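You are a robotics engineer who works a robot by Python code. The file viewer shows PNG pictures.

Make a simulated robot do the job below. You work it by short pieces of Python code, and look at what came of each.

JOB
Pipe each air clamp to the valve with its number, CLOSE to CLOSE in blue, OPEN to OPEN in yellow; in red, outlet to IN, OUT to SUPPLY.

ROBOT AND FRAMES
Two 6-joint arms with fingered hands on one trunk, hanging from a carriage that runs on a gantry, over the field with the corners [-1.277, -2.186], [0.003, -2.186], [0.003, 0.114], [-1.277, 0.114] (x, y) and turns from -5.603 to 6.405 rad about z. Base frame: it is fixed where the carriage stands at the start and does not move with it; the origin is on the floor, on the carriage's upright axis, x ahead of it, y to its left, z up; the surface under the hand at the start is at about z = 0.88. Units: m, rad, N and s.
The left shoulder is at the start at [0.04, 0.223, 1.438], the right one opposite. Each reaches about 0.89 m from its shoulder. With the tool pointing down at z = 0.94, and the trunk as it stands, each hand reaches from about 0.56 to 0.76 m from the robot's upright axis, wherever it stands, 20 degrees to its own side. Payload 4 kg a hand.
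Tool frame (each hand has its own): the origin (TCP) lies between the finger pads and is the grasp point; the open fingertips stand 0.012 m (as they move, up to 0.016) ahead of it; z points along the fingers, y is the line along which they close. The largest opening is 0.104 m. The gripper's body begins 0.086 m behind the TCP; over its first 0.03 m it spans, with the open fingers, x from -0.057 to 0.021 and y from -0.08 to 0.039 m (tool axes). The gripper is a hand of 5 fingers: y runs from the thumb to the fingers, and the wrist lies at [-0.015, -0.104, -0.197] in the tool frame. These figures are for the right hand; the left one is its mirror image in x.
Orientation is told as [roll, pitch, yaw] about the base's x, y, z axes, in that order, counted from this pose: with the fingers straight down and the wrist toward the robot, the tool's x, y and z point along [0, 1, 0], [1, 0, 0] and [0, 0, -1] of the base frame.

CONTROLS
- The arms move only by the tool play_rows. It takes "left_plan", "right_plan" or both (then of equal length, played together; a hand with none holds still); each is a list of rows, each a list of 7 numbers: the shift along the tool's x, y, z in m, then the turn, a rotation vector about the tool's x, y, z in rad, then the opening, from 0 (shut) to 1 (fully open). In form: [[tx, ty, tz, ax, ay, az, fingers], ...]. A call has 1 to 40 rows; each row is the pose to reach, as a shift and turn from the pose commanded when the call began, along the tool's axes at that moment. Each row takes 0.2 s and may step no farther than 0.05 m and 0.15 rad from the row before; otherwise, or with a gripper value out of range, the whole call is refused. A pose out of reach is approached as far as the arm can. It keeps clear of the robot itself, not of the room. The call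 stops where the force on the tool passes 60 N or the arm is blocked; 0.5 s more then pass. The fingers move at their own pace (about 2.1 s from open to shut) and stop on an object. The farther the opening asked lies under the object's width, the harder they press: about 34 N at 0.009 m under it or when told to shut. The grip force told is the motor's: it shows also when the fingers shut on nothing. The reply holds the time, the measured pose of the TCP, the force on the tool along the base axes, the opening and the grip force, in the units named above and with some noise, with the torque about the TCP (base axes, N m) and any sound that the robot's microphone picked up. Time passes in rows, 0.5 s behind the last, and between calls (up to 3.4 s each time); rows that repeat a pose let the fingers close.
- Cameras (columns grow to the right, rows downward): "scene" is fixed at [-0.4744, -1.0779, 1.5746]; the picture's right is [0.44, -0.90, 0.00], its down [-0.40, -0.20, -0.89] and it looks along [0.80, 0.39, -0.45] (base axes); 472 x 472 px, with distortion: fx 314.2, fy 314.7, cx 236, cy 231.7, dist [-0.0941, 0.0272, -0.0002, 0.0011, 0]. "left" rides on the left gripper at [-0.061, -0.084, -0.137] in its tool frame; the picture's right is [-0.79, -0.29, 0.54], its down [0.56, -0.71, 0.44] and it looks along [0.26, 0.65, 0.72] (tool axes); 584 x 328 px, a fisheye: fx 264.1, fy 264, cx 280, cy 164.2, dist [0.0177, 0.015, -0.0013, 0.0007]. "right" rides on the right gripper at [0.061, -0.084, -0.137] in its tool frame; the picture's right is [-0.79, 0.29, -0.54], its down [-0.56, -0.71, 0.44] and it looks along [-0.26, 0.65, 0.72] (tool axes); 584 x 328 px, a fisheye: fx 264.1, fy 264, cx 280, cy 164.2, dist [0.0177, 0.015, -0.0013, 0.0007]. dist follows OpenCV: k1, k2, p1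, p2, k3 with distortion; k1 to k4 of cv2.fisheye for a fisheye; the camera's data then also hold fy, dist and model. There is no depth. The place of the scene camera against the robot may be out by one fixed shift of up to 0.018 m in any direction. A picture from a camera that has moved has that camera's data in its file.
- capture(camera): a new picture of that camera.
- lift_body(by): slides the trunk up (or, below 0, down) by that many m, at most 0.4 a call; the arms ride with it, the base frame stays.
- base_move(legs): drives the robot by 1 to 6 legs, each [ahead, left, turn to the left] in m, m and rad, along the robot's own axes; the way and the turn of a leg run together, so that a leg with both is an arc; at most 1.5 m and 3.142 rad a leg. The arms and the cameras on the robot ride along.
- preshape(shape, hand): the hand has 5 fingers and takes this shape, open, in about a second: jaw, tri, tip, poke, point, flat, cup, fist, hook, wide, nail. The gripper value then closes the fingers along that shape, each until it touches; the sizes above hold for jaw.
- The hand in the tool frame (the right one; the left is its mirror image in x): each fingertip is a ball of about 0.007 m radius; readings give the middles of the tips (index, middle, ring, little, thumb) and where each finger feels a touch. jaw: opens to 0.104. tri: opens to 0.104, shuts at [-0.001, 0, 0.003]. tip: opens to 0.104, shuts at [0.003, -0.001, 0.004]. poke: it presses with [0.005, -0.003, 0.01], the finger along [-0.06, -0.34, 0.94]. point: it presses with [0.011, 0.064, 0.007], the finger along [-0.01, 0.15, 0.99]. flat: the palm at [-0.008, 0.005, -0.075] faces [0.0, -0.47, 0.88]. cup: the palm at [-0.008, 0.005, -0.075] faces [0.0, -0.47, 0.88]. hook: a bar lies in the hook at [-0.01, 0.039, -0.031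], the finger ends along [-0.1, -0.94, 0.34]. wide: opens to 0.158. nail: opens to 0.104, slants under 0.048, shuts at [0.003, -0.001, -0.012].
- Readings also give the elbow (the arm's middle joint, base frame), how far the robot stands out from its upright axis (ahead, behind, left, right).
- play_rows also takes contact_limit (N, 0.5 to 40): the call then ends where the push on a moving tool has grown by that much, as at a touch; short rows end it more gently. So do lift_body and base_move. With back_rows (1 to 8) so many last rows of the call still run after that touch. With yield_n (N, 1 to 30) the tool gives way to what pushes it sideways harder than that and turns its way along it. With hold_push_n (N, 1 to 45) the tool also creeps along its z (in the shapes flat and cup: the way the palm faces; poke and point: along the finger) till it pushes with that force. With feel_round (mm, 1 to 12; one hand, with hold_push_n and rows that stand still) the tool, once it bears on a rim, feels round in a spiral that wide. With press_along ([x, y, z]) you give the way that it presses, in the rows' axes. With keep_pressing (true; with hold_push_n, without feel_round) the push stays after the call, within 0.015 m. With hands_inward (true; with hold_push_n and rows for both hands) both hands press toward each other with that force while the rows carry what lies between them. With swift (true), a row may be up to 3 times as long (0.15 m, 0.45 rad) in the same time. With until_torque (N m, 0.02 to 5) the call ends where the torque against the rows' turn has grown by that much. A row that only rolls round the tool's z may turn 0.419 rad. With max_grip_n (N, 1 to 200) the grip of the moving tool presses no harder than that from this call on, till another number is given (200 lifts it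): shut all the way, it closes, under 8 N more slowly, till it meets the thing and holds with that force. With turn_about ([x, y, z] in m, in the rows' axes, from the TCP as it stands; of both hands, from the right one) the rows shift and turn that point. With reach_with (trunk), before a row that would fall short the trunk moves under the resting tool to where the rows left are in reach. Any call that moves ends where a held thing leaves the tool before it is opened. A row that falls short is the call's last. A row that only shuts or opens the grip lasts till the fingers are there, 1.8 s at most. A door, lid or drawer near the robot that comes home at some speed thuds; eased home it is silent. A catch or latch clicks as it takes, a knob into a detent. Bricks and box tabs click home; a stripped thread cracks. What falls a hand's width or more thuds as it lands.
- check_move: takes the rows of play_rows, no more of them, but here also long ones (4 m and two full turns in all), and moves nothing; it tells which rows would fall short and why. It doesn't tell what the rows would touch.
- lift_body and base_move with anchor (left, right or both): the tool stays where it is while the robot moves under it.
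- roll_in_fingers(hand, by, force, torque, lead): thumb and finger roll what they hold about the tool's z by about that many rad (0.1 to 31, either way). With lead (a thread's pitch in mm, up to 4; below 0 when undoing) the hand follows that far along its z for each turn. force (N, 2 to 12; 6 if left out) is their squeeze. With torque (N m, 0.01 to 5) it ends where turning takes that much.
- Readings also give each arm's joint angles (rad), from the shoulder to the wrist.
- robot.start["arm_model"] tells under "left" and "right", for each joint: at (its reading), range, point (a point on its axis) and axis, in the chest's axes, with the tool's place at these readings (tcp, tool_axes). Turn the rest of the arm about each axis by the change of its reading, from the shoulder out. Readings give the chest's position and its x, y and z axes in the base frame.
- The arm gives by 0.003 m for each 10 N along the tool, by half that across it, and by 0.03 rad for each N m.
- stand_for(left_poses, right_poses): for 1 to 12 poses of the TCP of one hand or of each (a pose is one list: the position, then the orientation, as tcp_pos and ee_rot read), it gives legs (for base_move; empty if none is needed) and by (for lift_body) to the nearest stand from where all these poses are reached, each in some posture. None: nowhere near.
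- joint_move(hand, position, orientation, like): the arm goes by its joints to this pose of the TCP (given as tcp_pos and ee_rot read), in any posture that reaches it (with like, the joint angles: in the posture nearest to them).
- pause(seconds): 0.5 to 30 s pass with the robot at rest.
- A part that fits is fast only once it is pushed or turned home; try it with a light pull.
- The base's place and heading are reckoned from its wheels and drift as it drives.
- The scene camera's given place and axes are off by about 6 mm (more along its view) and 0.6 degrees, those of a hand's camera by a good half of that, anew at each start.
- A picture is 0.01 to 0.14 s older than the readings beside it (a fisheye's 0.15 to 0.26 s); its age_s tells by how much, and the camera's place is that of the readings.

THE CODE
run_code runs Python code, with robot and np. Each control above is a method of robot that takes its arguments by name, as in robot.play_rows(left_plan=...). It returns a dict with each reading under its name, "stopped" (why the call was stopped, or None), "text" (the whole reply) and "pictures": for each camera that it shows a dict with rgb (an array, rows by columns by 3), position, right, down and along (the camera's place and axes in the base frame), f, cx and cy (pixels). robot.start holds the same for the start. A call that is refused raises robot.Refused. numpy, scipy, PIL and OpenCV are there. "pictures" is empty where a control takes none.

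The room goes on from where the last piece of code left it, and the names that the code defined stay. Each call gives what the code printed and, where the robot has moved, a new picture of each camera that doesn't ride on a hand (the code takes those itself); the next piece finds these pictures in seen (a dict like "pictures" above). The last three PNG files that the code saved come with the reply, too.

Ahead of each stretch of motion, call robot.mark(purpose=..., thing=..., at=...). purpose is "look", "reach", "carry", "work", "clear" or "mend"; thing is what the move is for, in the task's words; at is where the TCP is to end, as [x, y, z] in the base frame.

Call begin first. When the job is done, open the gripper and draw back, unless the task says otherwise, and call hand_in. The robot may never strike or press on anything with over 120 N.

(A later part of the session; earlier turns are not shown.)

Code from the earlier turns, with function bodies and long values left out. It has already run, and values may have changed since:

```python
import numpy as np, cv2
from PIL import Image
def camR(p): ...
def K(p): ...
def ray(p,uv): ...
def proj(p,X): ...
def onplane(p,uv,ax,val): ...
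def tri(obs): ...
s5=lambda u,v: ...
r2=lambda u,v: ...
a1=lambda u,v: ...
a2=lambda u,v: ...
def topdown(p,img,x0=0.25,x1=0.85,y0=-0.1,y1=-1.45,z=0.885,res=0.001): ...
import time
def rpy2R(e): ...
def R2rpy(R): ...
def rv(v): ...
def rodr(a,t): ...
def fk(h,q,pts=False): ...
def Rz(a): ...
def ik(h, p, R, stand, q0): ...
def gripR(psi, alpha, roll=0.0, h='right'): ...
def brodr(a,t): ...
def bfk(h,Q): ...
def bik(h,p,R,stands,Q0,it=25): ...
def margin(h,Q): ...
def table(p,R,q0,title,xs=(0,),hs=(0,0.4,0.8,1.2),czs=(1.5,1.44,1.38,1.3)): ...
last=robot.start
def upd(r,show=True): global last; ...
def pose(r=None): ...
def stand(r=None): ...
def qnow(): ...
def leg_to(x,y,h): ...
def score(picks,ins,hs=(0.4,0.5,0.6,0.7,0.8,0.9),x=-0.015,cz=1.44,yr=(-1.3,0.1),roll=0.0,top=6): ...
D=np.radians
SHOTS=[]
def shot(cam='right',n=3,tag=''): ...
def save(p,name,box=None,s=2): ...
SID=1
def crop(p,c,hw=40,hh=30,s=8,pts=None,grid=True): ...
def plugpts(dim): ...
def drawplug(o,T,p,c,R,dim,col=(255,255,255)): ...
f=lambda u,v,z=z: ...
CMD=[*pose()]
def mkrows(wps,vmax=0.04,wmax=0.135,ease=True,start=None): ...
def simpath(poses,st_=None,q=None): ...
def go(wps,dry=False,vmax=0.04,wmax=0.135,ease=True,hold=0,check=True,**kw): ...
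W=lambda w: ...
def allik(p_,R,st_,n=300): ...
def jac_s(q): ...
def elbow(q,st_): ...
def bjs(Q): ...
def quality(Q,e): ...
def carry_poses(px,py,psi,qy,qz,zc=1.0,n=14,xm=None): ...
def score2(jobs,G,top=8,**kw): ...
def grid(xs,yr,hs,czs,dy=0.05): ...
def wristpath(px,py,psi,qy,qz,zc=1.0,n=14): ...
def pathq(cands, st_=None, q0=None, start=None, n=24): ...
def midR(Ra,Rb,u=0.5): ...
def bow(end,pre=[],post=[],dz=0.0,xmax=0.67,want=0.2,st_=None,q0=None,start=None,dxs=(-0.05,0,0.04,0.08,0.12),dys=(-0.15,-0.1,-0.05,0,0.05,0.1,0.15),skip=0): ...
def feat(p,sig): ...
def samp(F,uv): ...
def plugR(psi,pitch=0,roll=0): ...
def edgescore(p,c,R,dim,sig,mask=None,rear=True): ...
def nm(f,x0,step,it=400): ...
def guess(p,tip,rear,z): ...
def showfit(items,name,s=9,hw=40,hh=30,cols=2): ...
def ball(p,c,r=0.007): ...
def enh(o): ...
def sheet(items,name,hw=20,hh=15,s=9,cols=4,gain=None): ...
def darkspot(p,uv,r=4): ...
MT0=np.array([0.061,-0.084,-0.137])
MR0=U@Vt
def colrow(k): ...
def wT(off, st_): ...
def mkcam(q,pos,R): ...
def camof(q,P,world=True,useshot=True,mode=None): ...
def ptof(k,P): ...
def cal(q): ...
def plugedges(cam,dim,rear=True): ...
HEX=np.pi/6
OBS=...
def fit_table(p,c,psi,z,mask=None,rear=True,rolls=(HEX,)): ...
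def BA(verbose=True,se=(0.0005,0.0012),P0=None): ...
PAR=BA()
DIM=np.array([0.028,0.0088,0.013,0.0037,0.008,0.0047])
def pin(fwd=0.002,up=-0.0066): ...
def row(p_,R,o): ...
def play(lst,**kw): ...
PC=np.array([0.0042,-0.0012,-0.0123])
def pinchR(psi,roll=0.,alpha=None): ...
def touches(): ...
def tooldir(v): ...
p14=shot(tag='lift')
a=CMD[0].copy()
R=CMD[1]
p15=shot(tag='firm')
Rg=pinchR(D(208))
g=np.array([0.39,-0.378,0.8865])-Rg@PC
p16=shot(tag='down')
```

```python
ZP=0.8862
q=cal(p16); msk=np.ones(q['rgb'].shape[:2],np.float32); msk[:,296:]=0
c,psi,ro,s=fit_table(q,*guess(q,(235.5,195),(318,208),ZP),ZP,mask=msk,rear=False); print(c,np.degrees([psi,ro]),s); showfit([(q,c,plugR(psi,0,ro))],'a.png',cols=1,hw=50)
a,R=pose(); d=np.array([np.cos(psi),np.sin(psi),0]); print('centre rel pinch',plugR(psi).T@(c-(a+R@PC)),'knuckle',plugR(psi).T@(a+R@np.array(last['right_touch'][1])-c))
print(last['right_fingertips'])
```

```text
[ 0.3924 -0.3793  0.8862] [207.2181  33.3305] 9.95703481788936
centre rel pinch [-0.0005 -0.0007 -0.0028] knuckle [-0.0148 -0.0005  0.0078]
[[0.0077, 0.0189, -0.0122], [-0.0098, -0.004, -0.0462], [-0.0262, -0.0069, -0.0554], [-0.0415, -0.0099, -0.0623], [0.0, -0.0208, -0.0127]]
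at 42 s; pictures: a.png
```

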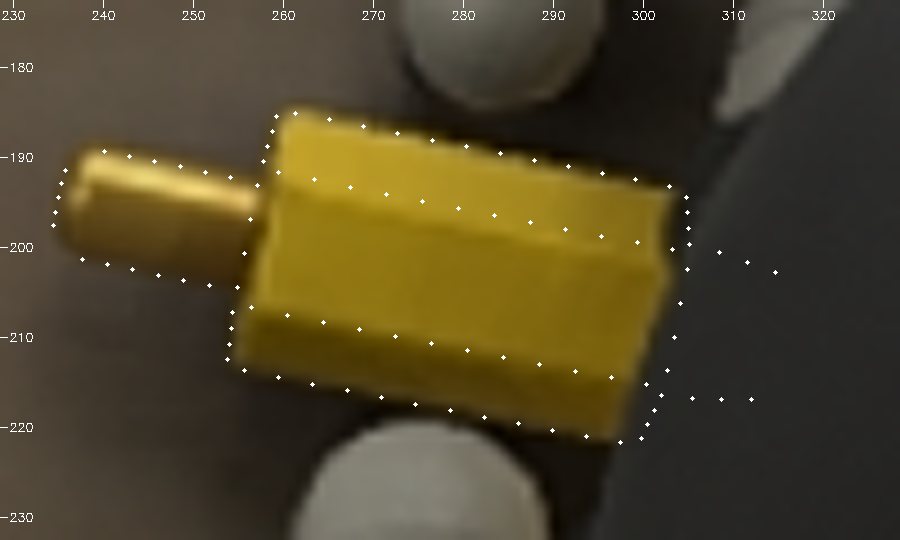

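```python
al=D(23); FWD=0.0055
Rg=pinchR(psi); g=c-FWD*d-Rg@PC
print(g,CMD[0])
play([(CMD[0]+[0,0,0.003],midR(CMD[1],Rg),W(0.026)),(g+[0,0,0.005],Rg,W(0.026)),(g+[0,0,0.001],Rg,W(0.026)),(g+[0,0,-0.002],Rg,W(0.026)),(g+[0,0,-0.005],Rg,W(0.026))],contact_limit=3.0)
touches()
p17=shot(tag='down'); save(p17,'r.png',(180,130,380,300),6)
```

```text
[ 0.3965 -0.3768  0.8732] [ 0.3909 -0.3805  0.876 ]
t 43.3 stop stopped in row 5 (right hand): the force on the tool changed by as much as was asked; the commanded pose now lies on the row's line, as far along as the tool got | tcp [ 0.3945 -0.3755  0.8752] rpy [0.405, 0.076, 1.87] F [0.0, 0.6, 1.1] T [0.04, -0.03, -0.02] w 0.0264 g 0.1
    right_touch : [[0.0033, 0.015, -0.0049], None, None, None, None]
    right joints allow a turn about the tool's z of : [2.967, -0.698]
    stopped in row 5 (right hand) : the force on the tool changed by as much as was asked; the commanded pose now lies on the row's line, as far along as the tool got
tips tool [ 0.0077  0.0189 -0.0122  0.     -0.0208 -0.0127] world [ 0.3865 -0.3571  0.888   0.4051 -0.393   0.8884]
  touch 0 [0.0033, 0.015, -0.0049] rel [-0.0044 -0.0039  0.0073] world [ 0.3889 -0.3611  0.8798]
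at 43 s; pictures: scene, r.png
```

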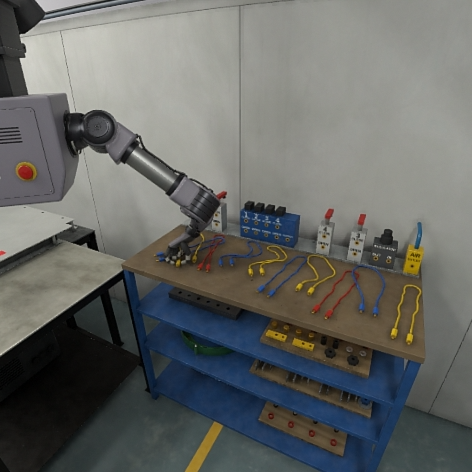

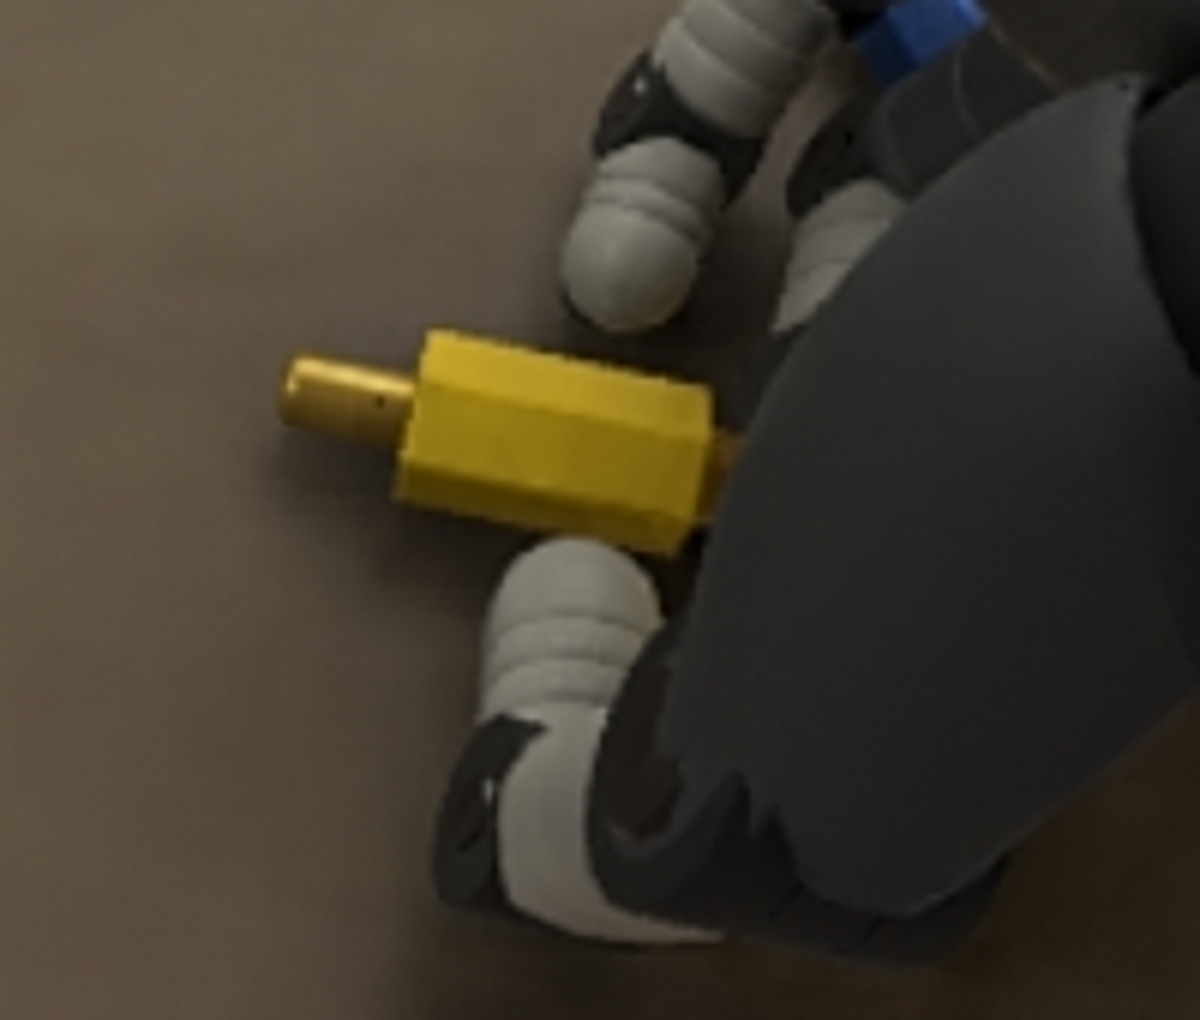

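```python
a=CMD[0].copy(); R=CMD[1].copy()
play([(a,R,W(0.026)),(a,R,W(0.026)),(a,R,W(0.026)),(a,R,0.0),(a,R,0.0),(a,R,0.0)],max_grip_n=15,hold_push_n=4,press_along=tooldir([0,0,-1]))
touches()
p18=shot(tag='shut'); save(p18,'r.png',(180,130,380,300),6)
```

```text
t 45.0 stop None | tcp [ 0.395  -0.3767  0.8748] rpy [0.406, 0.076, 1.871] F [-1.1, -0.3, 5.5] T [-0.01, -0.04, -0.04] w 0.0132 g 14.7
    left_mean force : [0.12, 0.04, -0.16]
    right_mean force : [-0.37, 0.16, 3.09]
    right_touch : [[0.006, 0.0057, -0.014], None, None, None, [-0.0013, -0.0106, -0.0099]]
    right joints allow a turn about the tool's z of : [2.967, -0.698]
tips tool [ 0.0072  0.0097 -0.013   0.0014 -0.0164 -0.0138] world [ 0.3904 -0.3668  0.8888  0.4035 -0.3901  0.8892]
  touch 0 [0.006, 0.0057, -0.014] rel [-0.0012 -0.004  -0.001 ] world [ 0.393  -0.3702  0.8896]
  touch 4 [-0.0013, -0.0106, -0.0099] rel [-0.0027  0.0058  0.0039] world [ 0.4028 -0.3847  0.8842]
at 45 s; pictures: scene, r.png
```

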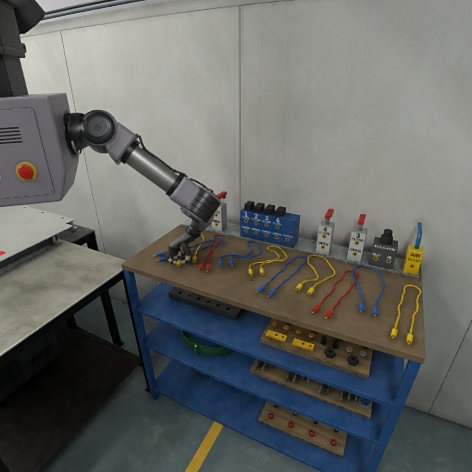

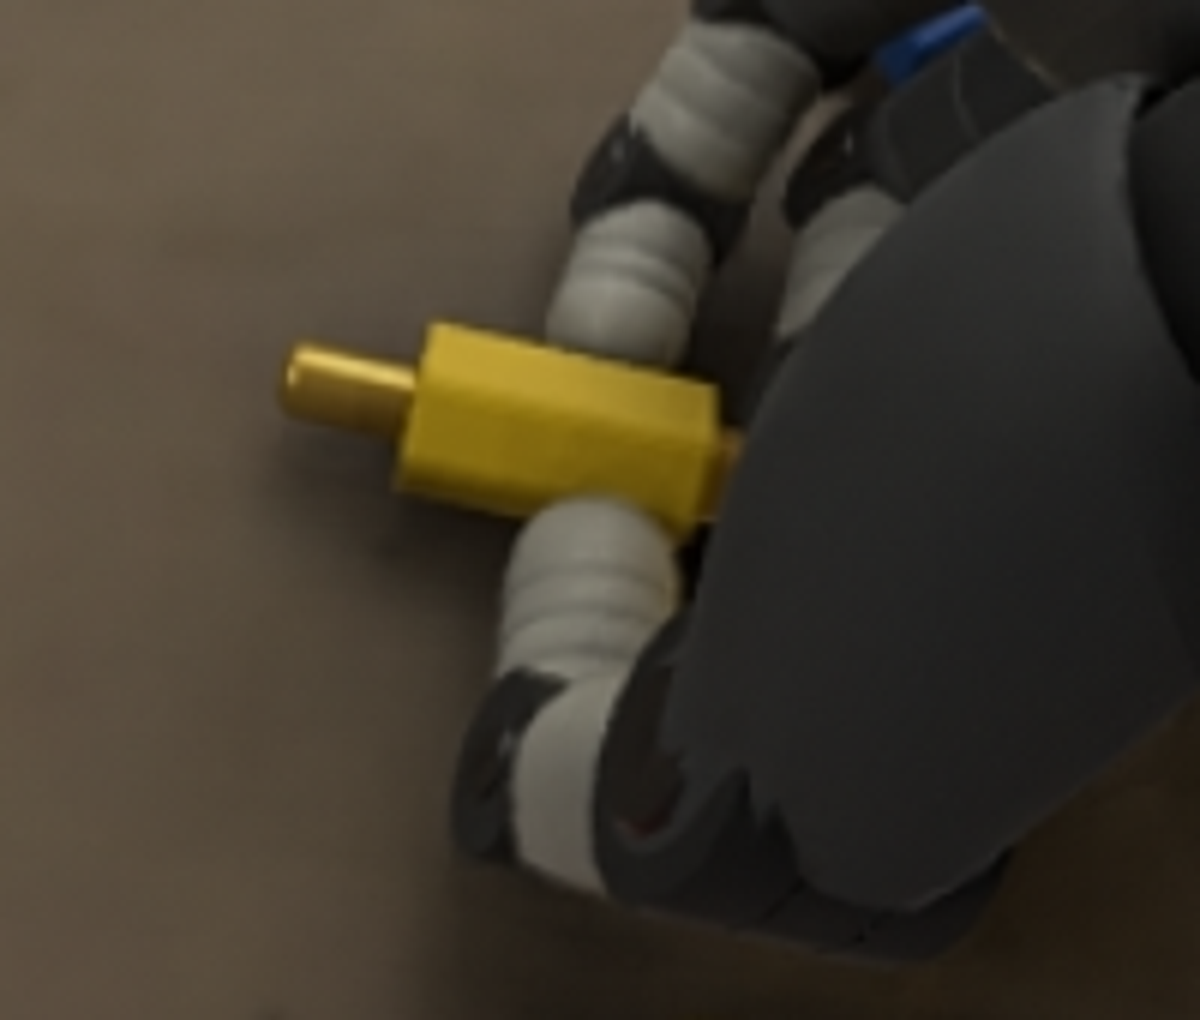

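```python
a=CMD[0].copy(); R=CMD[1]
robot.mark(purpose='carry',thing='yellow hose',at=[float(v) for v in a+[0,0,0.045]])
play([(a+[0,0,dz],R,0.0) for dz in (0.004,0.011,0.019,0.028,0.037,0.043,0.045,0.045)],max_grip_n=25)
touches()
p19=shot(tag='lift'); save(p19,'r.png',(180,130,380,300),6)
```

```text
t 47.1 stop None | tcp [ 0.3953 -0.3754  0.9182] rpy [0.406, 0.074, 1.869] F [0.7, 0.0, 0.5] T [0.0, 0.0, -0.01] w 0.0075 g 10.9
    right_touch : [[0.0063, 0.0037, -0.014], None, None, None, [-0.0014, -0.0096, -0.0122]]
    right joints allow a turn about the tool's z of : [2.793, -0.698]
tips tool [ 0.0072  0.0076 -0.0123 -0.0019 -0.0141 -0.0132] world [ 0.3911 -0.3677  0.9317  0.4058 -0.386   0.9306]
  touch 0 [0.0063, 0.0037, -0.014] rel [-0.0009 -0.0039 -0.0017] world [ 0.3936 -0.3709  0.9332]
  touch 4 [-0.0014, -0.0096, -0.0122] rel [0.0005 0.0045 0.001 ] world [ 0.4037 -0.382   0.9295]
at 47 s; pictures: scene, r.png
```

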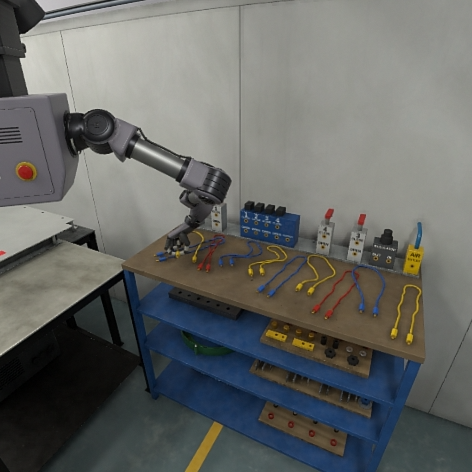

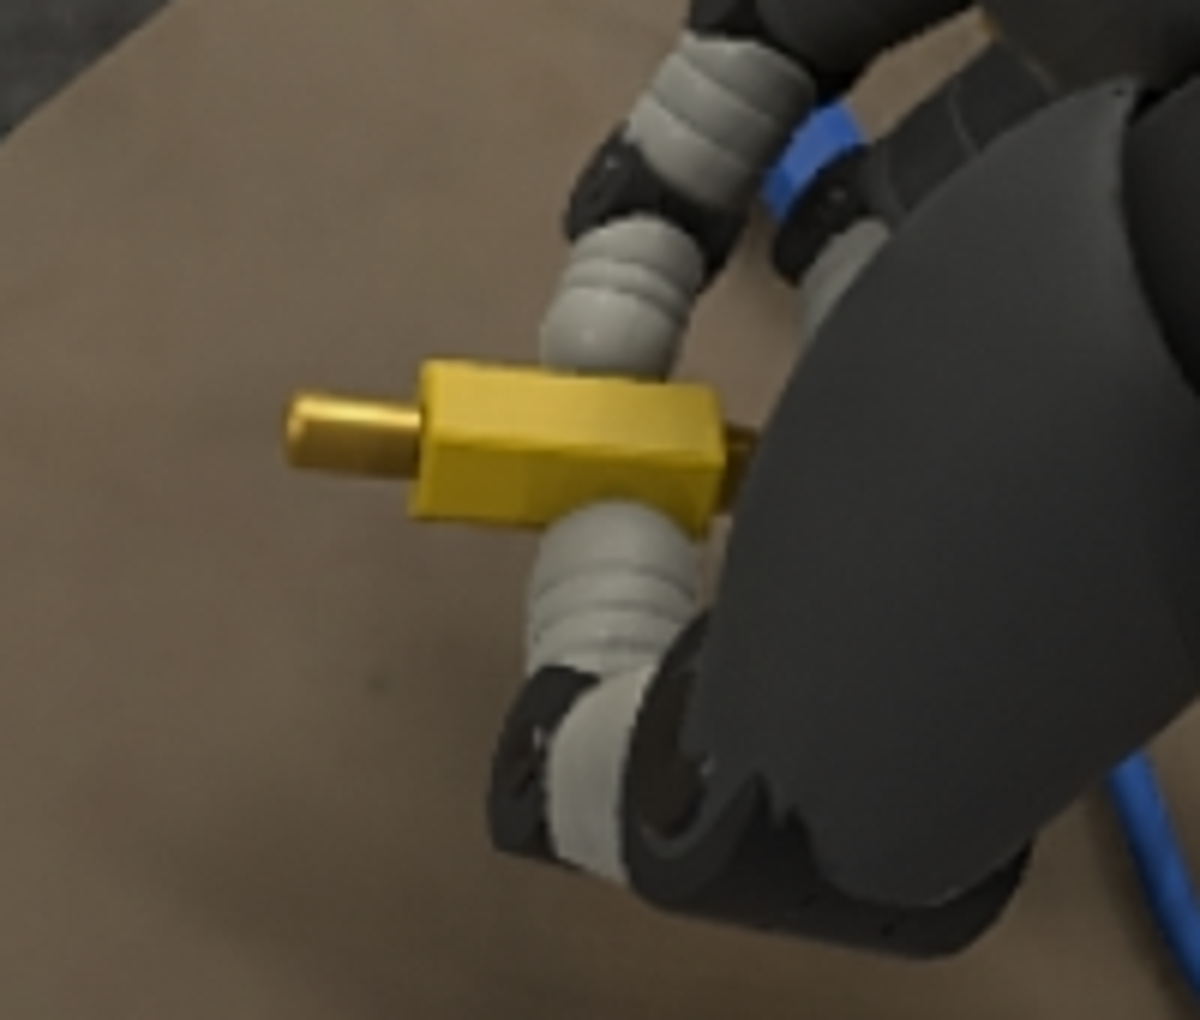

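```python
def toolcam(q):
    for sg in (2.0,1.0,0.5): feat(q,sg)
    return mkcam(q,MT0+PAR['m'][:3],rv(PAR['m'][3:])@MR0)
def colmask(q):
    # 0 on the grey fingers and the dark palm near the pinch
    im=q['rgb'].astype(np.float32); mx=im.max(2); sat=(mx-im.min(2))/(mx+1)
    m=np.ones(mx.shape,np.uint8); yy,xx=np.mgrid[:mx.shape[0],:mx.shape[1]]
    return m,sat,xx,yy
def handmask(q,tips):
    m=np.ones(q['rgb'].shape[:2],np.float32); tc=toolcam(q)
    u=proj(tc,tips[4]); cv2.circle(m,(int(round(u[0])),int(round(u[1]))),17,0,-1)
    u=proj(tc,tips[0]); cv2.circle(m,(int(round(u[0])),int(round(u[1]))),14,0,-1)
    cv2.fillPoly(m,[np.array([(340,140),(312,180),(302,200),(296,228),(285,240),(285,300),(400,300),(400,140)])],0)
    return m
def RP0(): return pinchR(0).T   # plug frame (x along the stem, z up) in the tool frame, as picked
def fit_hand(q,tips,x0=None,show='a.png',pitch_sig=0.06,verbose=True):
    tc=toolcam(q); m=handmask(q,tips); B=RP0(); mid=(tips[0]+tips[4])/2
    def un(x):
        R=B@plugR(x[3],x[4],0); return mid+B@np.array([0,x[1],x[2]])+R[:,0]*x[0],R@rodr([1,0,0],x[5])
    def f(x,sig):
        c,R=un(x); return -edgescore(tc,c,R,DIM,sig,m)+0.05*((x[1]/0.001)**2+(x[2]/0.001)**2+(x[4]/pitch_sig)**2)
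    best=None
    for r0 in ((HEX,HEX+0.35,HEX-0.35) if x0 is None else (x0[5],)):
      for y0 in ((0,-0.15) if x0 is None else (x0[3],)):
        x=np.array([FWD,0,0,y0,0,r0]) if x0 is None else np.array(x0,float)
        for sig in (2.0,1.0,0.5,0.5): x,s=nm(lambda x:f(x,sig),x,np.array([0.001,0.0007,0.0007,0.04,0.04,0.1])*sig,350)
        if best is None or s>best[1]: best=(x,s)
    x,s=best; c,R=un(x); u=tips[0]-tips[4]; u=B.T@u
    tip=c+R[:,0]*(DIM[0]/2+DIM[2])
    if verbose: print('in hand fwd,lat,up (mm)',np.round(x[:3]*1000,1),'yaw,pitch,roll',np.round(np.degrees(x[3:]),1),'score %.1f'%s,'| pinch-line yaw %.1f'%-np.degrees(np.arctan2(u[0],u[1])),'tip',tip,np.round(proj(tc,tip),1))
    if show: showfit([(tc,c,R)],show,cols=1,hw=50,hh=32,s=10)
    return dict(x=x,c=c,R=R,tip=tip,d=R[:,0])
tips=np.array(last['right_fingertips'])
print(RP0().T@(tips[0]-tips[4]))
H=fit_hand(p19,tips); H2=fit_hand(p19,tips,pitch_sig=1.0,show=None)
```

```text
[ 0.0048 -0.023   0.001 ]
in hand fwd,lat,up (mm) [4.5 0.  0.5] yaw,pitch,roll [ 6.7 -1.1 67.7] score 8.0 | pinch-line yaw -168.3 tip [ 0.0302 -0.0124 -0.0004] [226.8 200.7]
in hand fwd,lat,up (mm) [ 4.4 -0.   0.5] yaw,pitch,roll [ 6.2 -3.1  7.2] score 8.0 | pinch-line yaw -168.3 tip [ 0.0297 -0.0119  0.0006] [227.2 201. ]
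at 47 s; pictures: a.png
```

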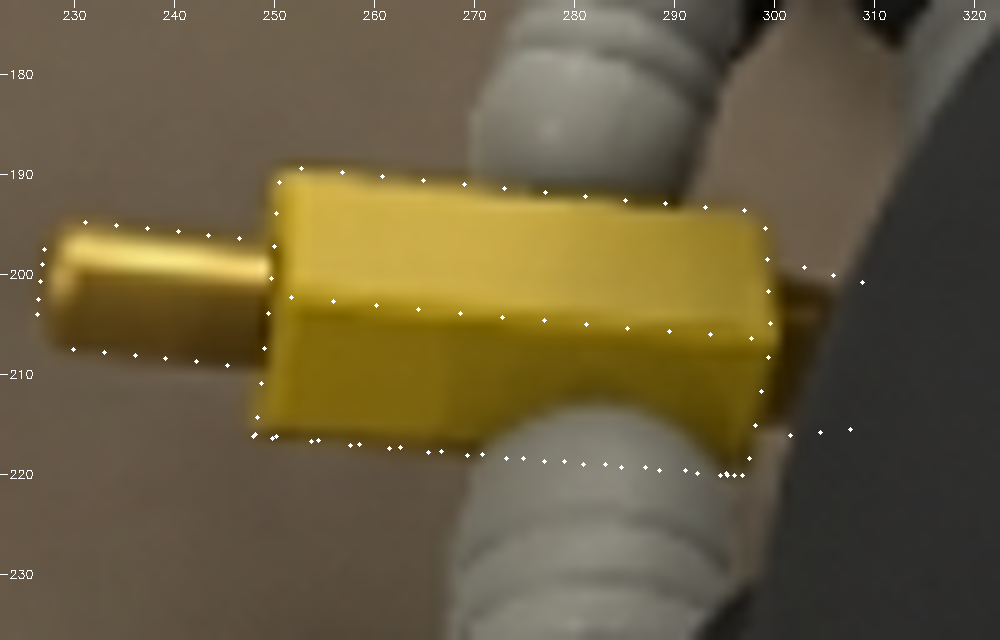

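```python
def alignR(a,b):
    v=np.cross(a,b); s=np.linalg.norm(v); return np.eye(3) if s<1e-9 else rodr(v/s,np.arctan2(s,a@b))
def port(k):
    # port centre and inward axis in the reckoned frame of the present stand
    X=ptof(k,PAR); n=np.array([1,-PAR['x'][1],0]); n/=np.linalg.norm(n)
    off=PAR.get('s%d'%SID)
    if off is None:
        ks=[s for s in range(SID) if 's%d'%s in PAR]; q=[z for z in SHOTS if z['sid']==ks[-1]][-1]; Rw,t=wT(PAR['s%d'%ks[-1]],q['stand'])
    else: Rw,t=wT(off,stand())
    return Rw.T@(X-t),Rw.T@n
def inspose(H,X,n,back,up=0.,roll=0.):
    R=pinchR(0,roll); R=alignR(R@H['d'],n)@R
    return X-back*n+[0,0,up]-R@H['tip'],R
X,n=port('c2O'); print(X,n)
e1=inspose(H,X,n,0.06,0.02)
pre=[(CMD[0]+[0.02,0.015,0.035],midR(CMD[1],e1[1],0.06),0.0)]
wps=bow((*e1,0.0),pre=pre,dz=0.035,xmax=0.64,dxs=(0,0.03,0.06,0.09),dys=(-0.05,0,0.03,0.06,0.1))
o=go(wps,dry=True); rows,poses=mkrows(wps); print(np.array([a for a,b in poses])[::3])
```

```text
[ 0.715  -0.2448  0.9256] [1.     0.0002 0.    ]
bow (0.09, 0.1) q min 0.04 len 0.35 [0.26 0.14 0.05 0.04 0.06 0.12 0.3  0.39 0.48 0.57 0.62 0.63 0.64 0.65 0.68 0.63 0.59 0.56 0.49 0.43 0.37 0.32 0.23 0.21]
rows 30 max err 0.0000 min margin 0.21 max dq 0.26 end q [ 0.31  0.11  1.21 -0.52 -1.8   2.62]
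every row is in reach
right fingertips at the last pose, as now bent (base frame): [[0.624, -0.256, 0.945], [0.593, -0.24, 0.982], [0.576, -0.232, 0.982], [0.561, -0.224, 0.98], [0.623, -0.232, 0.944]]
[[ 0.3996 -0.3733  0.9297]
 [ 0.4364 -0.3448  0.9605]
 [ 0.4894 -0.3011  0.9693]
 [ 0.5449 -0.2548  0.9748]
 [ 0.5896 -0.2185  0.9777]
 [ 0.6105 -0.2047  0.9785]
 [ 0.6163 -0.2053  0.9754]
 [ 0.6207 -0.2089  0.9674]
 [ 0.6238 -0.2186  0.9551]
 [ 0.6253 -0.2372  0.9393]]
at 47 s; pictures: scene
```

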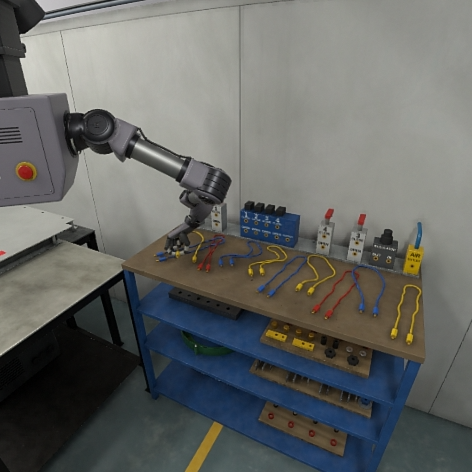

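```python
HB=np.array([[0.061,-0.084,-0.137],[-0.015,-0.104,-0.197],[-0.015,-0.06,-0.14],[-0.015,0.01,-0.08],[0,-0.05,-0.07],[0.005,0.03,-0.04],[-0.04,0.02,-0.055]]); HR=np.array([0.022,0.055,0.045,0.035,0.025,0.012,0.02])
def clearance(Pp,Rr,Q,st_):
    pts=np.einsum('nij,kj->nki',Rr,HB)+Pp[:,None]; J=bfk('right',Q)[2][:,[4]]@Rz(st_[2]).T+[st_[0],st_[1],st_[3]]
    pts=np.concatenate([pts,J,Pp[:,None]],1); r=np.r_[HR,0.07,0.015]
    dx=0.715-pts[...,0]; dz=pts[...,2]-1.066; dv=np.where((dx>0)&(dz>0),np.hypot(dx,dz),np.maximum(dx,dz))
    return (np.minimum(dv,0.82-pts[...,0])-r).min(1)
def pathq(cands,st_=None,q0=None,start=None,n=22):
    st_=stand() if st_ is None else st_; q0=qnow() if q0 is None else q0; PP=[];RR=[];L=[];N=[]
    for wps in cands:
        rows,poses=mkrows(wps,start=start); idx=np.round(np.linspace(0,len(poses)-1,n)).astype(int); N.append(len(rows))
        PP.append([poses[i][0] for i in idx]); RR.append([poses[i][1] for i in idx]); L.append(np.linalg.norm(np.diff(np.array([(start or CMD)[0]]+[a for a,b in poses]),axis=0),axis=1).sum())
    PP=np.array(PP);RR=np.array(RR); G=np.tile(st_,(len(cands),1)); Q=np.tile(q0,(len(cands),1)); m=[];cl=[]
    for i in range(n):
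        Q,e=bik('right',PP[:,i],RR[:,i],G,Q,10); m.append(quality(Q,e)); cl.append(clearance(PP[:,i],RR[:,i],Q,st_))
    return np.array(m).T,np.array(L),np.array(N),np.array(cl).T,Q
def route(end,pre=[],post=[],dz=0.02,want=0.2,st_=None,q0=None,start=None,n=50,seed=0,verbose=True,open_at=None):
    a=pre[-1] if pre else (start or CMD); rng=np.random.default_rng(seed); o=end[2] if len(end)>2 else None
    def mk(v):
        w=[]
        for k,u in enumerate((1/3,2/3)):
            w.append((np.array(a[0])+(end[0]-a[0])*u+[v[3*k],v[3*k+1],dz],midR(a[1],end[1],np.clip(u+v[3*k+2],0.05+0.45*k,0.5+0.45*k)),o))
        return pre+w+[end]+post
    best=np.zeros(6); sg=np.array([0.05,0.06,0.1]*2)
    for it_ in range(3):
        V=best+rng.normal(size=(n,6))*sg; V[:,3:]=0.5*V[:,3:]+0.5*(best[3:]+V[:,:3]-best[:3]); V[0]=best; cands=[mk(v) for v in V]
        m,L,N,cl,Q=pathq(cands,st_,q0,start); mm=np.minimum(m-np.minimum(want,np.minimum(m[:,:1],m[:,-1:])),0).min(1)
        sc=2*mm-0.6*L-0.01*N+10*np.minimum(cl.min(1)-np.minimum(0.02,np.minimum(cl[:,0],cl[:,-1])),0)-5*(m.min(1)<0); i=int(np.argmax(sc)); best=V[i]; sg=sg*0.55
        if it_==0 and i==0 and mm[0]>=0: break
    if verbose: print('route',np.round(best,2),'q min %.2f len %.2f rows %d clear %.3f'%(m[i].min(),L[i],N[i],cl[i].min()))
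    return cands[i]
t0=time.time(); wps=route((*e1,0.0),dz=0.045); print(time.time()-t0)
o=go(wps,dry=True); rows,poses=mkrows(wps); print(np.array([np.r_[a,R2rpy(b)] for a,b in poses])[::3])
```

```text
route [ 0.06  0.05 -0.03  0.    0.01 -0.02] q min 0.21 len 0.28 rows 30 clear 0.050
4.030675649642944
rows 30 max err 0.0000 min margin 0.21 max dq 0.28 end q [ 0.31  0.11  1.21 -0.52 -1.8   2.62]
every row is in reach
right fingertips at the last pose, as now bent (base frame): [[0.624, -0.256, 0.945], [0.593, -0.24, 0.982], [0.576, -0.232, 0.982], [0.561, -0.224, 0.98], [0.623, -0.232, 0.944]]
[[ 0.4039 -0.3706  0.923   0.4061  0.076   1.8184]
 [ 0.463  -0.3299  0.9445  0.4068  0.0763  1.4502]
 [ 0.5117 -0.2968  0.9621  0.4075  0.0767  1.0557]
 [ 0.5333 -0.2838  0.9693  0.4083  0.077   0.6612]
 [ 0.5391 -0.2815  0.9713  0.409   0.0773  0.2667]
 [ 0.5426 -0.2802  0.9726  0.4098  0.0776 -0.1278]
 [ 0.548  -0.2781  0.973   0.4105  0.0779 -0.5223]
 [ 0.5613 -0.2729  0.9689  0.4113  0.0782 -0.9168]
 [ 0.5839 -0.2641  0.9568  0.412   0.0785 -1.3113]
 [ 0.6128 -0.2527  0.9397  0.4128  0.0789 -1.7058]]
at 47 s; pictures: scene
```

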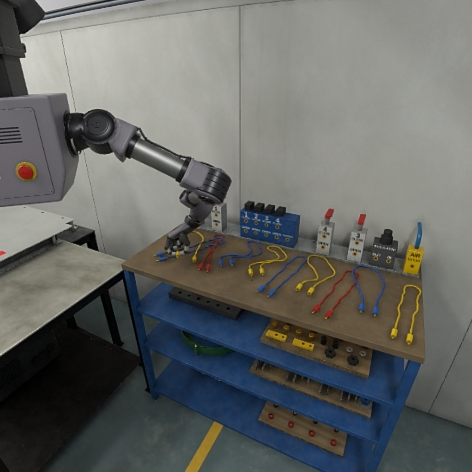

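```python
robot.mark(purpose='carry',thing='yellow hose',at=[float(v) for v in e1[0]])
go(wps,hold=2); touches()
p20=shot(tag='c2O far'); p20['tips']=np.array(last['right_fingertips']); save(p20,'r2.png')
H=fit_hand(p20,p20['tips'])
def scenecrop(name='s.png',box=(130,170,450,380),s=4):
    q=shot('scene',6); SHOTS.pop(); save(q,name,box,s); return q
scenecrop(box=(130,150,310,300),s=6)
```

```text
rows 30 max err 0.0000 min margin 0.21 max dq 0.28 end q [ 0.31  0.11  1.21 -0.52 -1.8   2.62]
t 53.6 stop None | tcp [ 0.6252 -0.2478  0.9337] rpy [0.415, 0.078, -1.867] F [0.4, 0.1, 0.4] T [-0.02, 0.0, 0.01] w 0.0051 g 11.0
    left_mean force : [-0.12, -0.43, 0.15]
    right_mean force : [0.48, -0.29, -0.53]
    right_touch : [[0.0053, 0.0033, -0.012], None, None, None, [-0.0007, -0.01, -0.0105]]
    right joints allow a turn about the tool's z of : [0.349, -5.411]
tips tool [ 0.0066  0.0064 -0.0126 -0.0029 -0.0152 -0.0114] world [ 0.6239 -0.2552  0.9473  0.6225 -0.2319  0.9441]
  touch 0 [0.0053, 0.0033, -0.012] rel [-0.0013 -0.0031  0.0006] world [ 0.624  -0.2519  0.9465]
  touch 4 [-0.0007, -0.01, -0.0105] rel [0.0022 0.0052 0.0009] world [ 0.6232 -0.2375  0.9438]
in hand fwd,lat,up (mm) [ 3.7 -0.3 -0.5] yaw,pitch,roll [ 8.3 -2.  67.9] score 5.9 | pinch-line yaw -169.4 tip [ 0.0278 -0.0137  0.0013] [228.1 205.5]
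at 54 s; pictures: scene, r2.png, a.png, s.png
```

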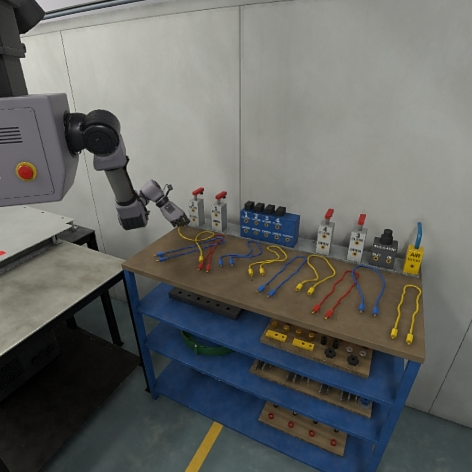

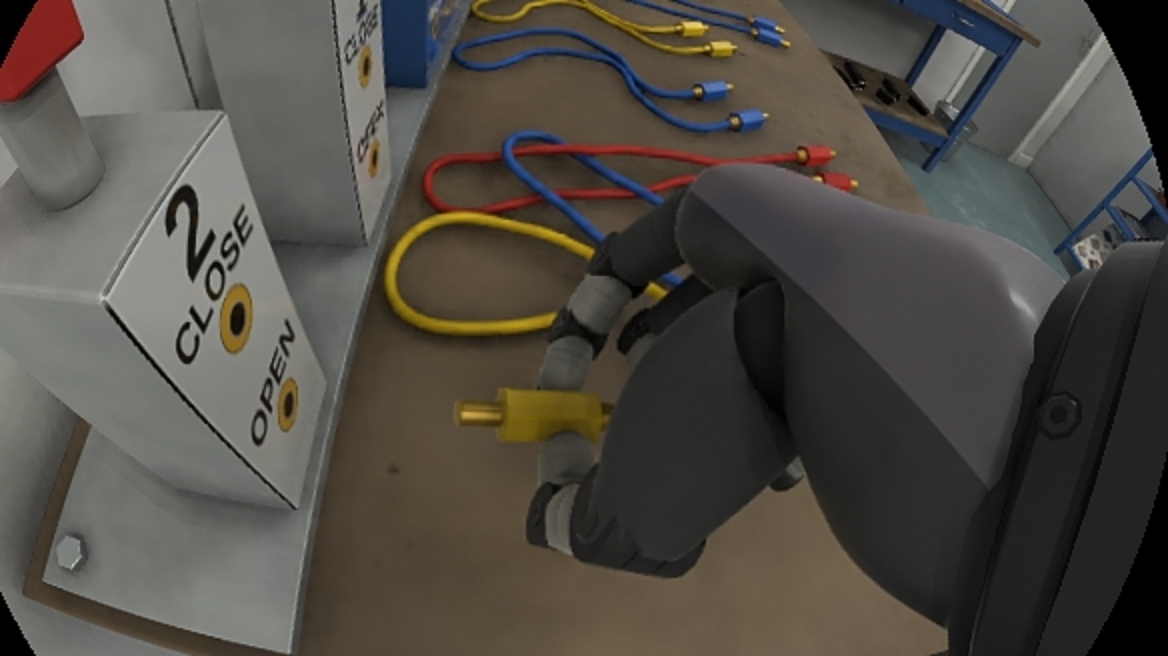

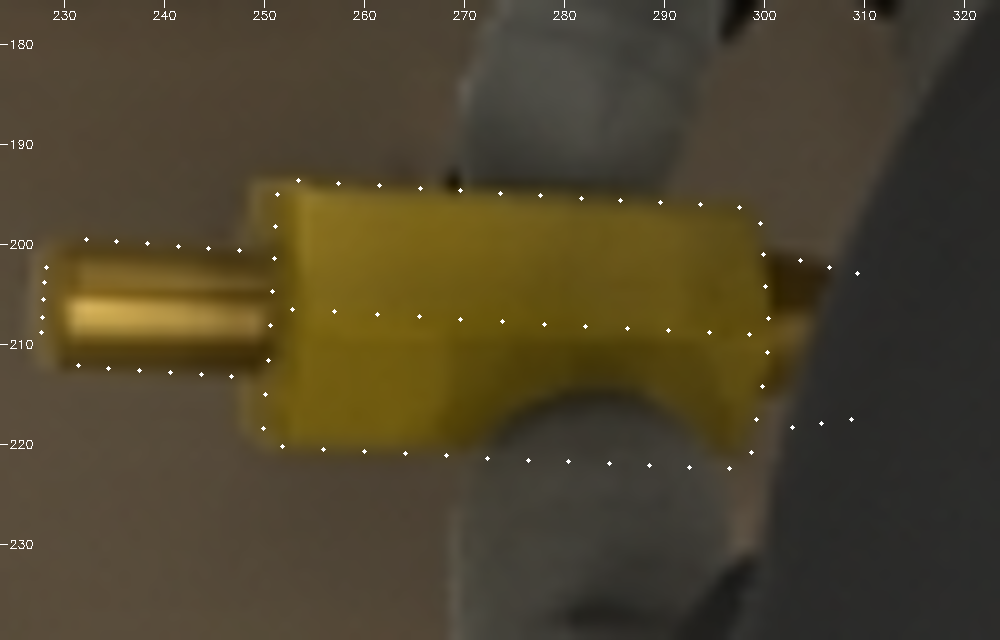

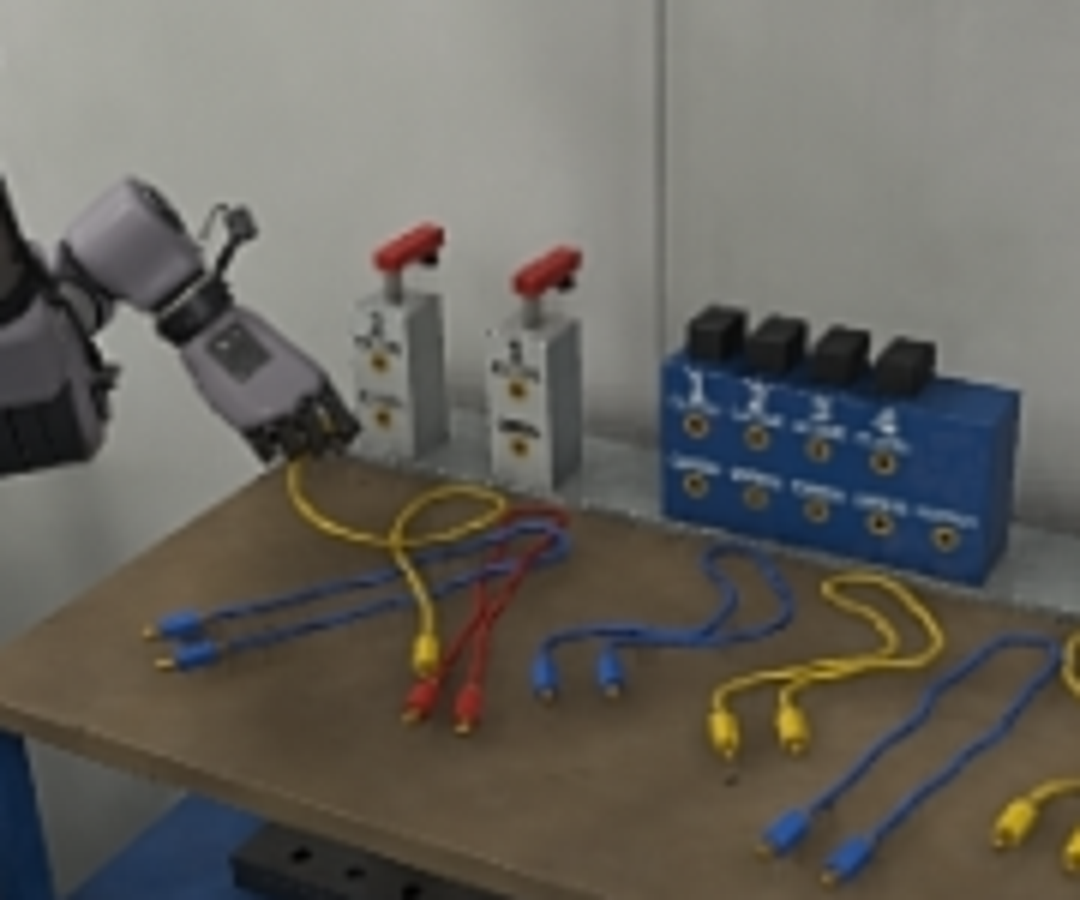

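```python
RO,RI=0.0092,0.0045
def ringscore(q,X,sh,sig,ro=None,ri=None,mask=None):
    t=np.linspace(0,2*np.pi,40,endpoint=False); c=np.c_[0*t,np.cos(t),np.sin(t)]; s=0; F=feat(q,sig)
    for r,w in ((ro or RO,1.0),(ri or RI,0.6)):
        uv=proj(q,X+r*c)+sh; tg=np.roll(uv,-1,0)-np.roll(uv,1,0); ln=np.linalg.norm(tg,axis=1); nr=np.c_[-tg[:,1],tg[:,0]]/ln[:,None]*0.6
        v=samp(F,np.r_[uv+nr,uv-nr]); g=np.linalg.norm(v[:40]-v[40:],axis=1)*np.sqrt(ln/ln.mean())
        if mask is not None: g=g*samp(mask[...,None],uv)[:,0]
        s+=w*g.sum()
    return s
def findport(q0_,k,search=10,sh0=(0,0),mask=None):
    q=cal(q0_); X,_=port(k); best=max(((ringscore(q,X,np.array([a,b])+sh0,1.0,mask=mask),a,b) for a in np.arange(-search,search+.1,1.0) for b in np.arange(-search,search+.1,1.0)))
    sh,s=nm(lambda x:-ringscore(q,X,x,0.5,mask=mask),np.array(best[1:])+sh0,[0.4,0.4],120); return proj(q,X)+sh,sh,s
def showports(q0_,found,name='b.png',s=8):
    q=cal(q0_); T_=[]; t=np.linspace(0,2*np.pi,28,endpoint=False); c=np.c_[0*t,np.cos(t),np.sin(t)]
    for k,(uv,sh,sc) in found.items():
        o,T=crop(q,uv,22,24,s); X,_=port(k); sh=uv-proj(q,X)
        for r in (RO,RI):
            for u in T(proj(q,X+r*c)+sh): cv2.circle(o,(int(round(u[0])),int(round(u[1]))),1,(0,255,0),-1)
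        cv2.putText(o,'%s %.1f'%(k,sc),(30,o.shape[0]-8),0,0.5,(0,255,255),1); T_.append(o)
    while len(T_)%4 and len(T_)>4: T_.append(T_[0]*0)
    Image.fromarray(np.vstack([np.hstack(T_[i:i+4]) for i in range(0,len(T_),4)])).save(name)
F20={k:findport(p20,k,14) for k in ('c2C','c2O','c1C','c1O')}
for k,v in F20.items():
    q=cal(p20); X,_=port(k); x,s=nm(lambda x:-ringscore(q,X,x[:2],0.5,x[2],x[3]),np.r_[v[1],RO,RI],[0.3,0.3,0.0004,0.0004]); print(k,v,x,s)
showports(p20,F20)
```

```text
c2C (array([117.9343, 158.8865]), array([ 4.356 , -3.1627]), np.float64(12.674350805417532)) [ 4.5756 -2.9982  0.009   0.0039] 15.20981917758727
c2O (array([143.7051, 202.0477]), array([ 3.4254, -2.7032]), np.float64(10.778474436065448)) [ 3.4657 -2.7153  0.0091  0.0038] 11.820532651146848
c1C (array([182.4395,  32.8673]), array([ 2.6459, -1.0435]), np.float64(9.408753076569994)) [ 2.688  -1.1915  0.0086  0.0034] 10.54819172042983
c1O (array([186.6597,  78.8584]), array([ 2.218 , -1.3221]), np.float64(10.957072952735995)) [ 2.3699 -1.4346  0.0036  0.0036] 16.26847804512198
at 54 s; pictures: b.png
```

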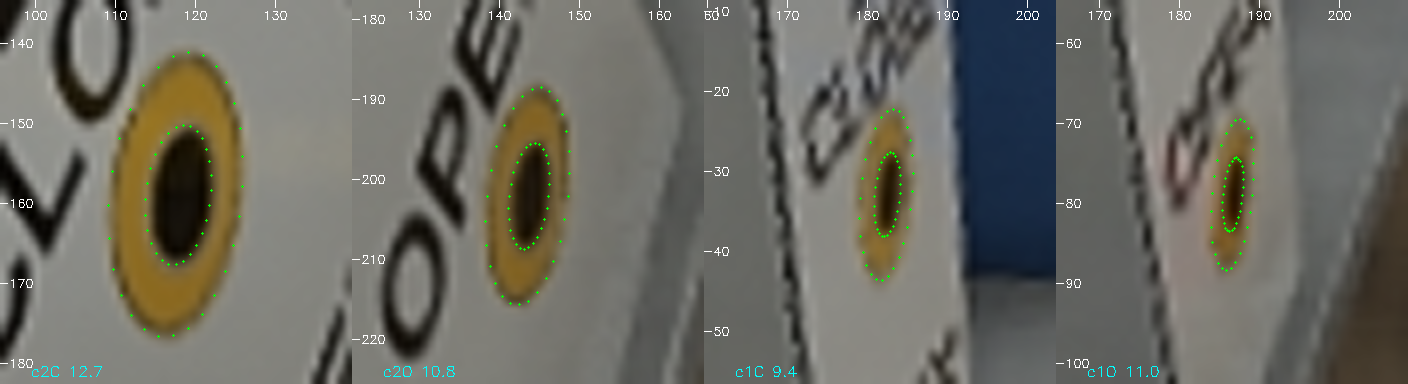

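```python
RO,RI=0.009,0.0039
def addports(q,keys,search=8,sig=0.3,sh0=(0,0),show='b.png',mask=None):
    F={k:findport(q,k,search,sh0,mask) for k in keys}
    for k,v in F.items(): print('  ',k,np.round(v[0],1),'shift',np.round(v[1],1),'score %.1f'%v[2]); OBS.append((q,k,v[0],sig))
    if show: showports(q,F,show)
    return F
addports(p20,('c2C','c2O','c1C','c1O'),show=None)
PAR=BA()
X,n=port('c2O'); print(X,n)
H=fit_hand(p20,p20['tips'],show=None)
e2=inspose(H,X,n,0.012); print(e2[0],R2rpy(e2[1]))
```

```text
c2C [118.2 159.1] shift [ 4.6 -3. ] score 15.2
   c2O [143.7 202.1] shift [ 3.4 -2.7] score 11.7
   c1C [182.5  32.9] shift [ 2.7 -1. ] score 10.3
   c1O [186.7  78.6] shift [ 2.2 -1.6] score 11.4
1 scene  rms 0.07 e [0.] []
0 right start rms 0.38 e [-0.  -0.  -0.1  0.2  0.2 -0.1] []
2 right  rms 0.20 e [ 0.2 -0.1  0.2 -0.2 -0.5 -0.3] []
3 right  rms 0.56 e [ 0.6  5.   0.3 -4.   8.1 -5.1] [('p_bBr', [-0.5, 1.8])]
4 right  rms 0.31 e [-0.4 -0.2 -0.2  0.2  0.3  0.7] []
21 right c2O far rms 0.08 e [ 0.   0.1  0.   0.1 -0.   0.1] []
cost 19.166387878401796
m [-0.0041 -0.0008  0.0029  0.0054 -0.0029  0.0037] +- [0.0012 0.001  0.0015 0.0022 0.0023 0.0043]
x [ 0.7145 -0.0025] +- [0.0026 0.0056]
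z [0.9265 0.9765] +- [0.0016 0.0015]
zt [0.8802] +- [0.0006]
y [-0.2453 -0.3756 -0.531  -0.581  -0.6311 -0.6812 -0.7312 -0.8866 -1.0174 -1.0989 -1.1474 -1.2338] +- [0.0021 0.0018 0.0018 0.0019 0.0021 0.0023 0.0026 0.0031 0.0037 0.0043 0.0046 0.0051]
s1 [ 0.0006 -0.0003  0.0017] +- [0.0018 0.0019 0.0028]
[ 0.7127 -0.2461  0.9265] [1.     0.0008 0.    ]
in hand fwd,lat,up (mm) [ 3.7 -0.2 -0.6] yaw,pitch,roll [ 9.2 -2.1 69.8] score 5.9 | pinch-line yaw -169.4 tip [ 0.0277 -0.0142  0.0015] [228.1 205.8]
[ 0.672  -0.2503  0.9151] [ 0.431   0.0841 -1.9044]
at 54 s; pictures: none, as the robot has not moved
```

```python
robot.mark(purpose='carry',thing='yellow hose',at=[float(v) for v in e2[0]])
go([(*e2,0.0)],vmax=0.018,hold=2); touches()
p21=shot(tag='c2O near'); p21['tips']=np.array(last['right_fingertips'])
H=fit_hand(p21,p21['tips'],x0=H['x'],show=None)
addports(p21,('c2C','c2O'),search=4,show=None)
PAR=BA(verbose=p21['id'])
def lineup(q,k,H,name='a.png'):
    X,n=port(k); qc=cal(q); a,R=q['tcp']; tip=a+R@H['tip']; d=R@H['d']
    print('tip-port (mm)',np.round((tip-X)*1000,1),'axis',np.round(d,3))
    tc=toolcam(q); o,T=crop(tc,proj(tc,H['tip'])+[15,0],65,34,10); P,_,_=plugedges(H['R'].T@(tc['position']-H['c']),DIM)
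    dot=lambda uv,col,r=2:[cv2.circle(o,(int(round(u[0])),int(round(u[1]))),r,col,-1) for u in np.atleast_2d(T(uv))]
    dot(proj(tc,P@H['R'].T+H['c']),(255,255,255)); dot(proj(tc,H['tip']+np.outer(np.linspace(0,0.03,16),H['d'])),(255,0,0))
    t=np.linspace(0,2*np.pi,28,endpoint=False); c=np.c_[0*t,np.cos(t),np.sin(t)]
    for r in (RO,RI): dot(proj(qc,X+r*c),(0,255,0),1)
    Image.fromarray(o).save(name)
lineup(p21,'c2O',H); save(p21,'r2.png')
```

```text
rows 5 max err 0.0000 min margin 0.22 max dq 0.09 end q [ 0.46  0.15  0.91 -0.49 -1.66  2.71]
t 55.0 stop None | tcp [ 0.6724 -0.2497  0.9139] rpy [0.435, 0.093, -1.903] F [0.9, -0.1, 0.1] T [-0.03, -0.03, 0.06] w 0.0051 g 10.8
    left_mean force : [0.11, 0.62, 0.61]
    right_mean force : [-0.06, 0.43, -0.49]
    right_touch : [[0.0057, 0.0031, -0.012], None, None, None, [-0.0012, -0.009, -0.0106]]
    right joints allow a turn about the tool's z of : [0.349, -5.411]
tips tool [ 0.0066  0.0064 -0.0126 -0.0029 -0.0152 -0.0114] world [ 0.6705 -0.2572  0.9275  0.67   -0.2338  0.9244]
  touch 0 [0.0057, 0.0031, -0.012] rel [-0.0009 -0.0033  0.0006] world [ 0.6711 -0.2538  0.9268]
  touch 4 [-0.0012, -0.009, -0.0106] rel [0.0017 0.0062 0.0008] world [ 0.6698 -0.2402  0.9238]
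in hand fwd,lat,up (mm) [ 3.9 -0.  -0.2] yaw,pitch,roll [ 8.9 -2.2 62.3] score 5.9 | pinch-line yaw -169.4 tip [ 0.028  -0.0143  0.0012] [227.7 205.4]
   c2C [195.4 156.7] shift [-1.3  4.8] score 8.7
   c2O [206.9 206.5] shift [-1.3  3.5] score 6.0
22 right c2O near rms 0.14 e [-0.1 -0.7  0.5 -0.5  0.3 -0.1] []
cost 22.926156846593415
m [-0.0036 -0.0011  0.0026  0.0062 -0.0037  0.0014] +- [0.0011 0.001  0.0014 0.0021 0.0021 0.004 ]
x [ 0.7169 -0.0052] +- [0.0024 0.0054]
z [0.926  0.9762] +- [0.0015 0.0015]
zt [0.8802] +- [0.0006]
y [-0.2434 -0.3742 -0.5303 -0.5805 -0.6307 -0.6809 -0.7311 -0.8871 -1.0183 -1.1003 -1.1489 -1.2357] +- [0.002  0.0017 0.0017 0.0018 0.0019 0.0021 0.0024 0.0029 0.0035 0.004  0.0043 0.0049]
s1 [0.0008 0.0003 0.0022] +- [0.0018 0.0019 0.0027]
tip-port (mm) [-12.4  -0.3  -0.1] axis [ 1.    -0.003  0.005]
at 55 s; pictures: scene, a.png, r2.png
```

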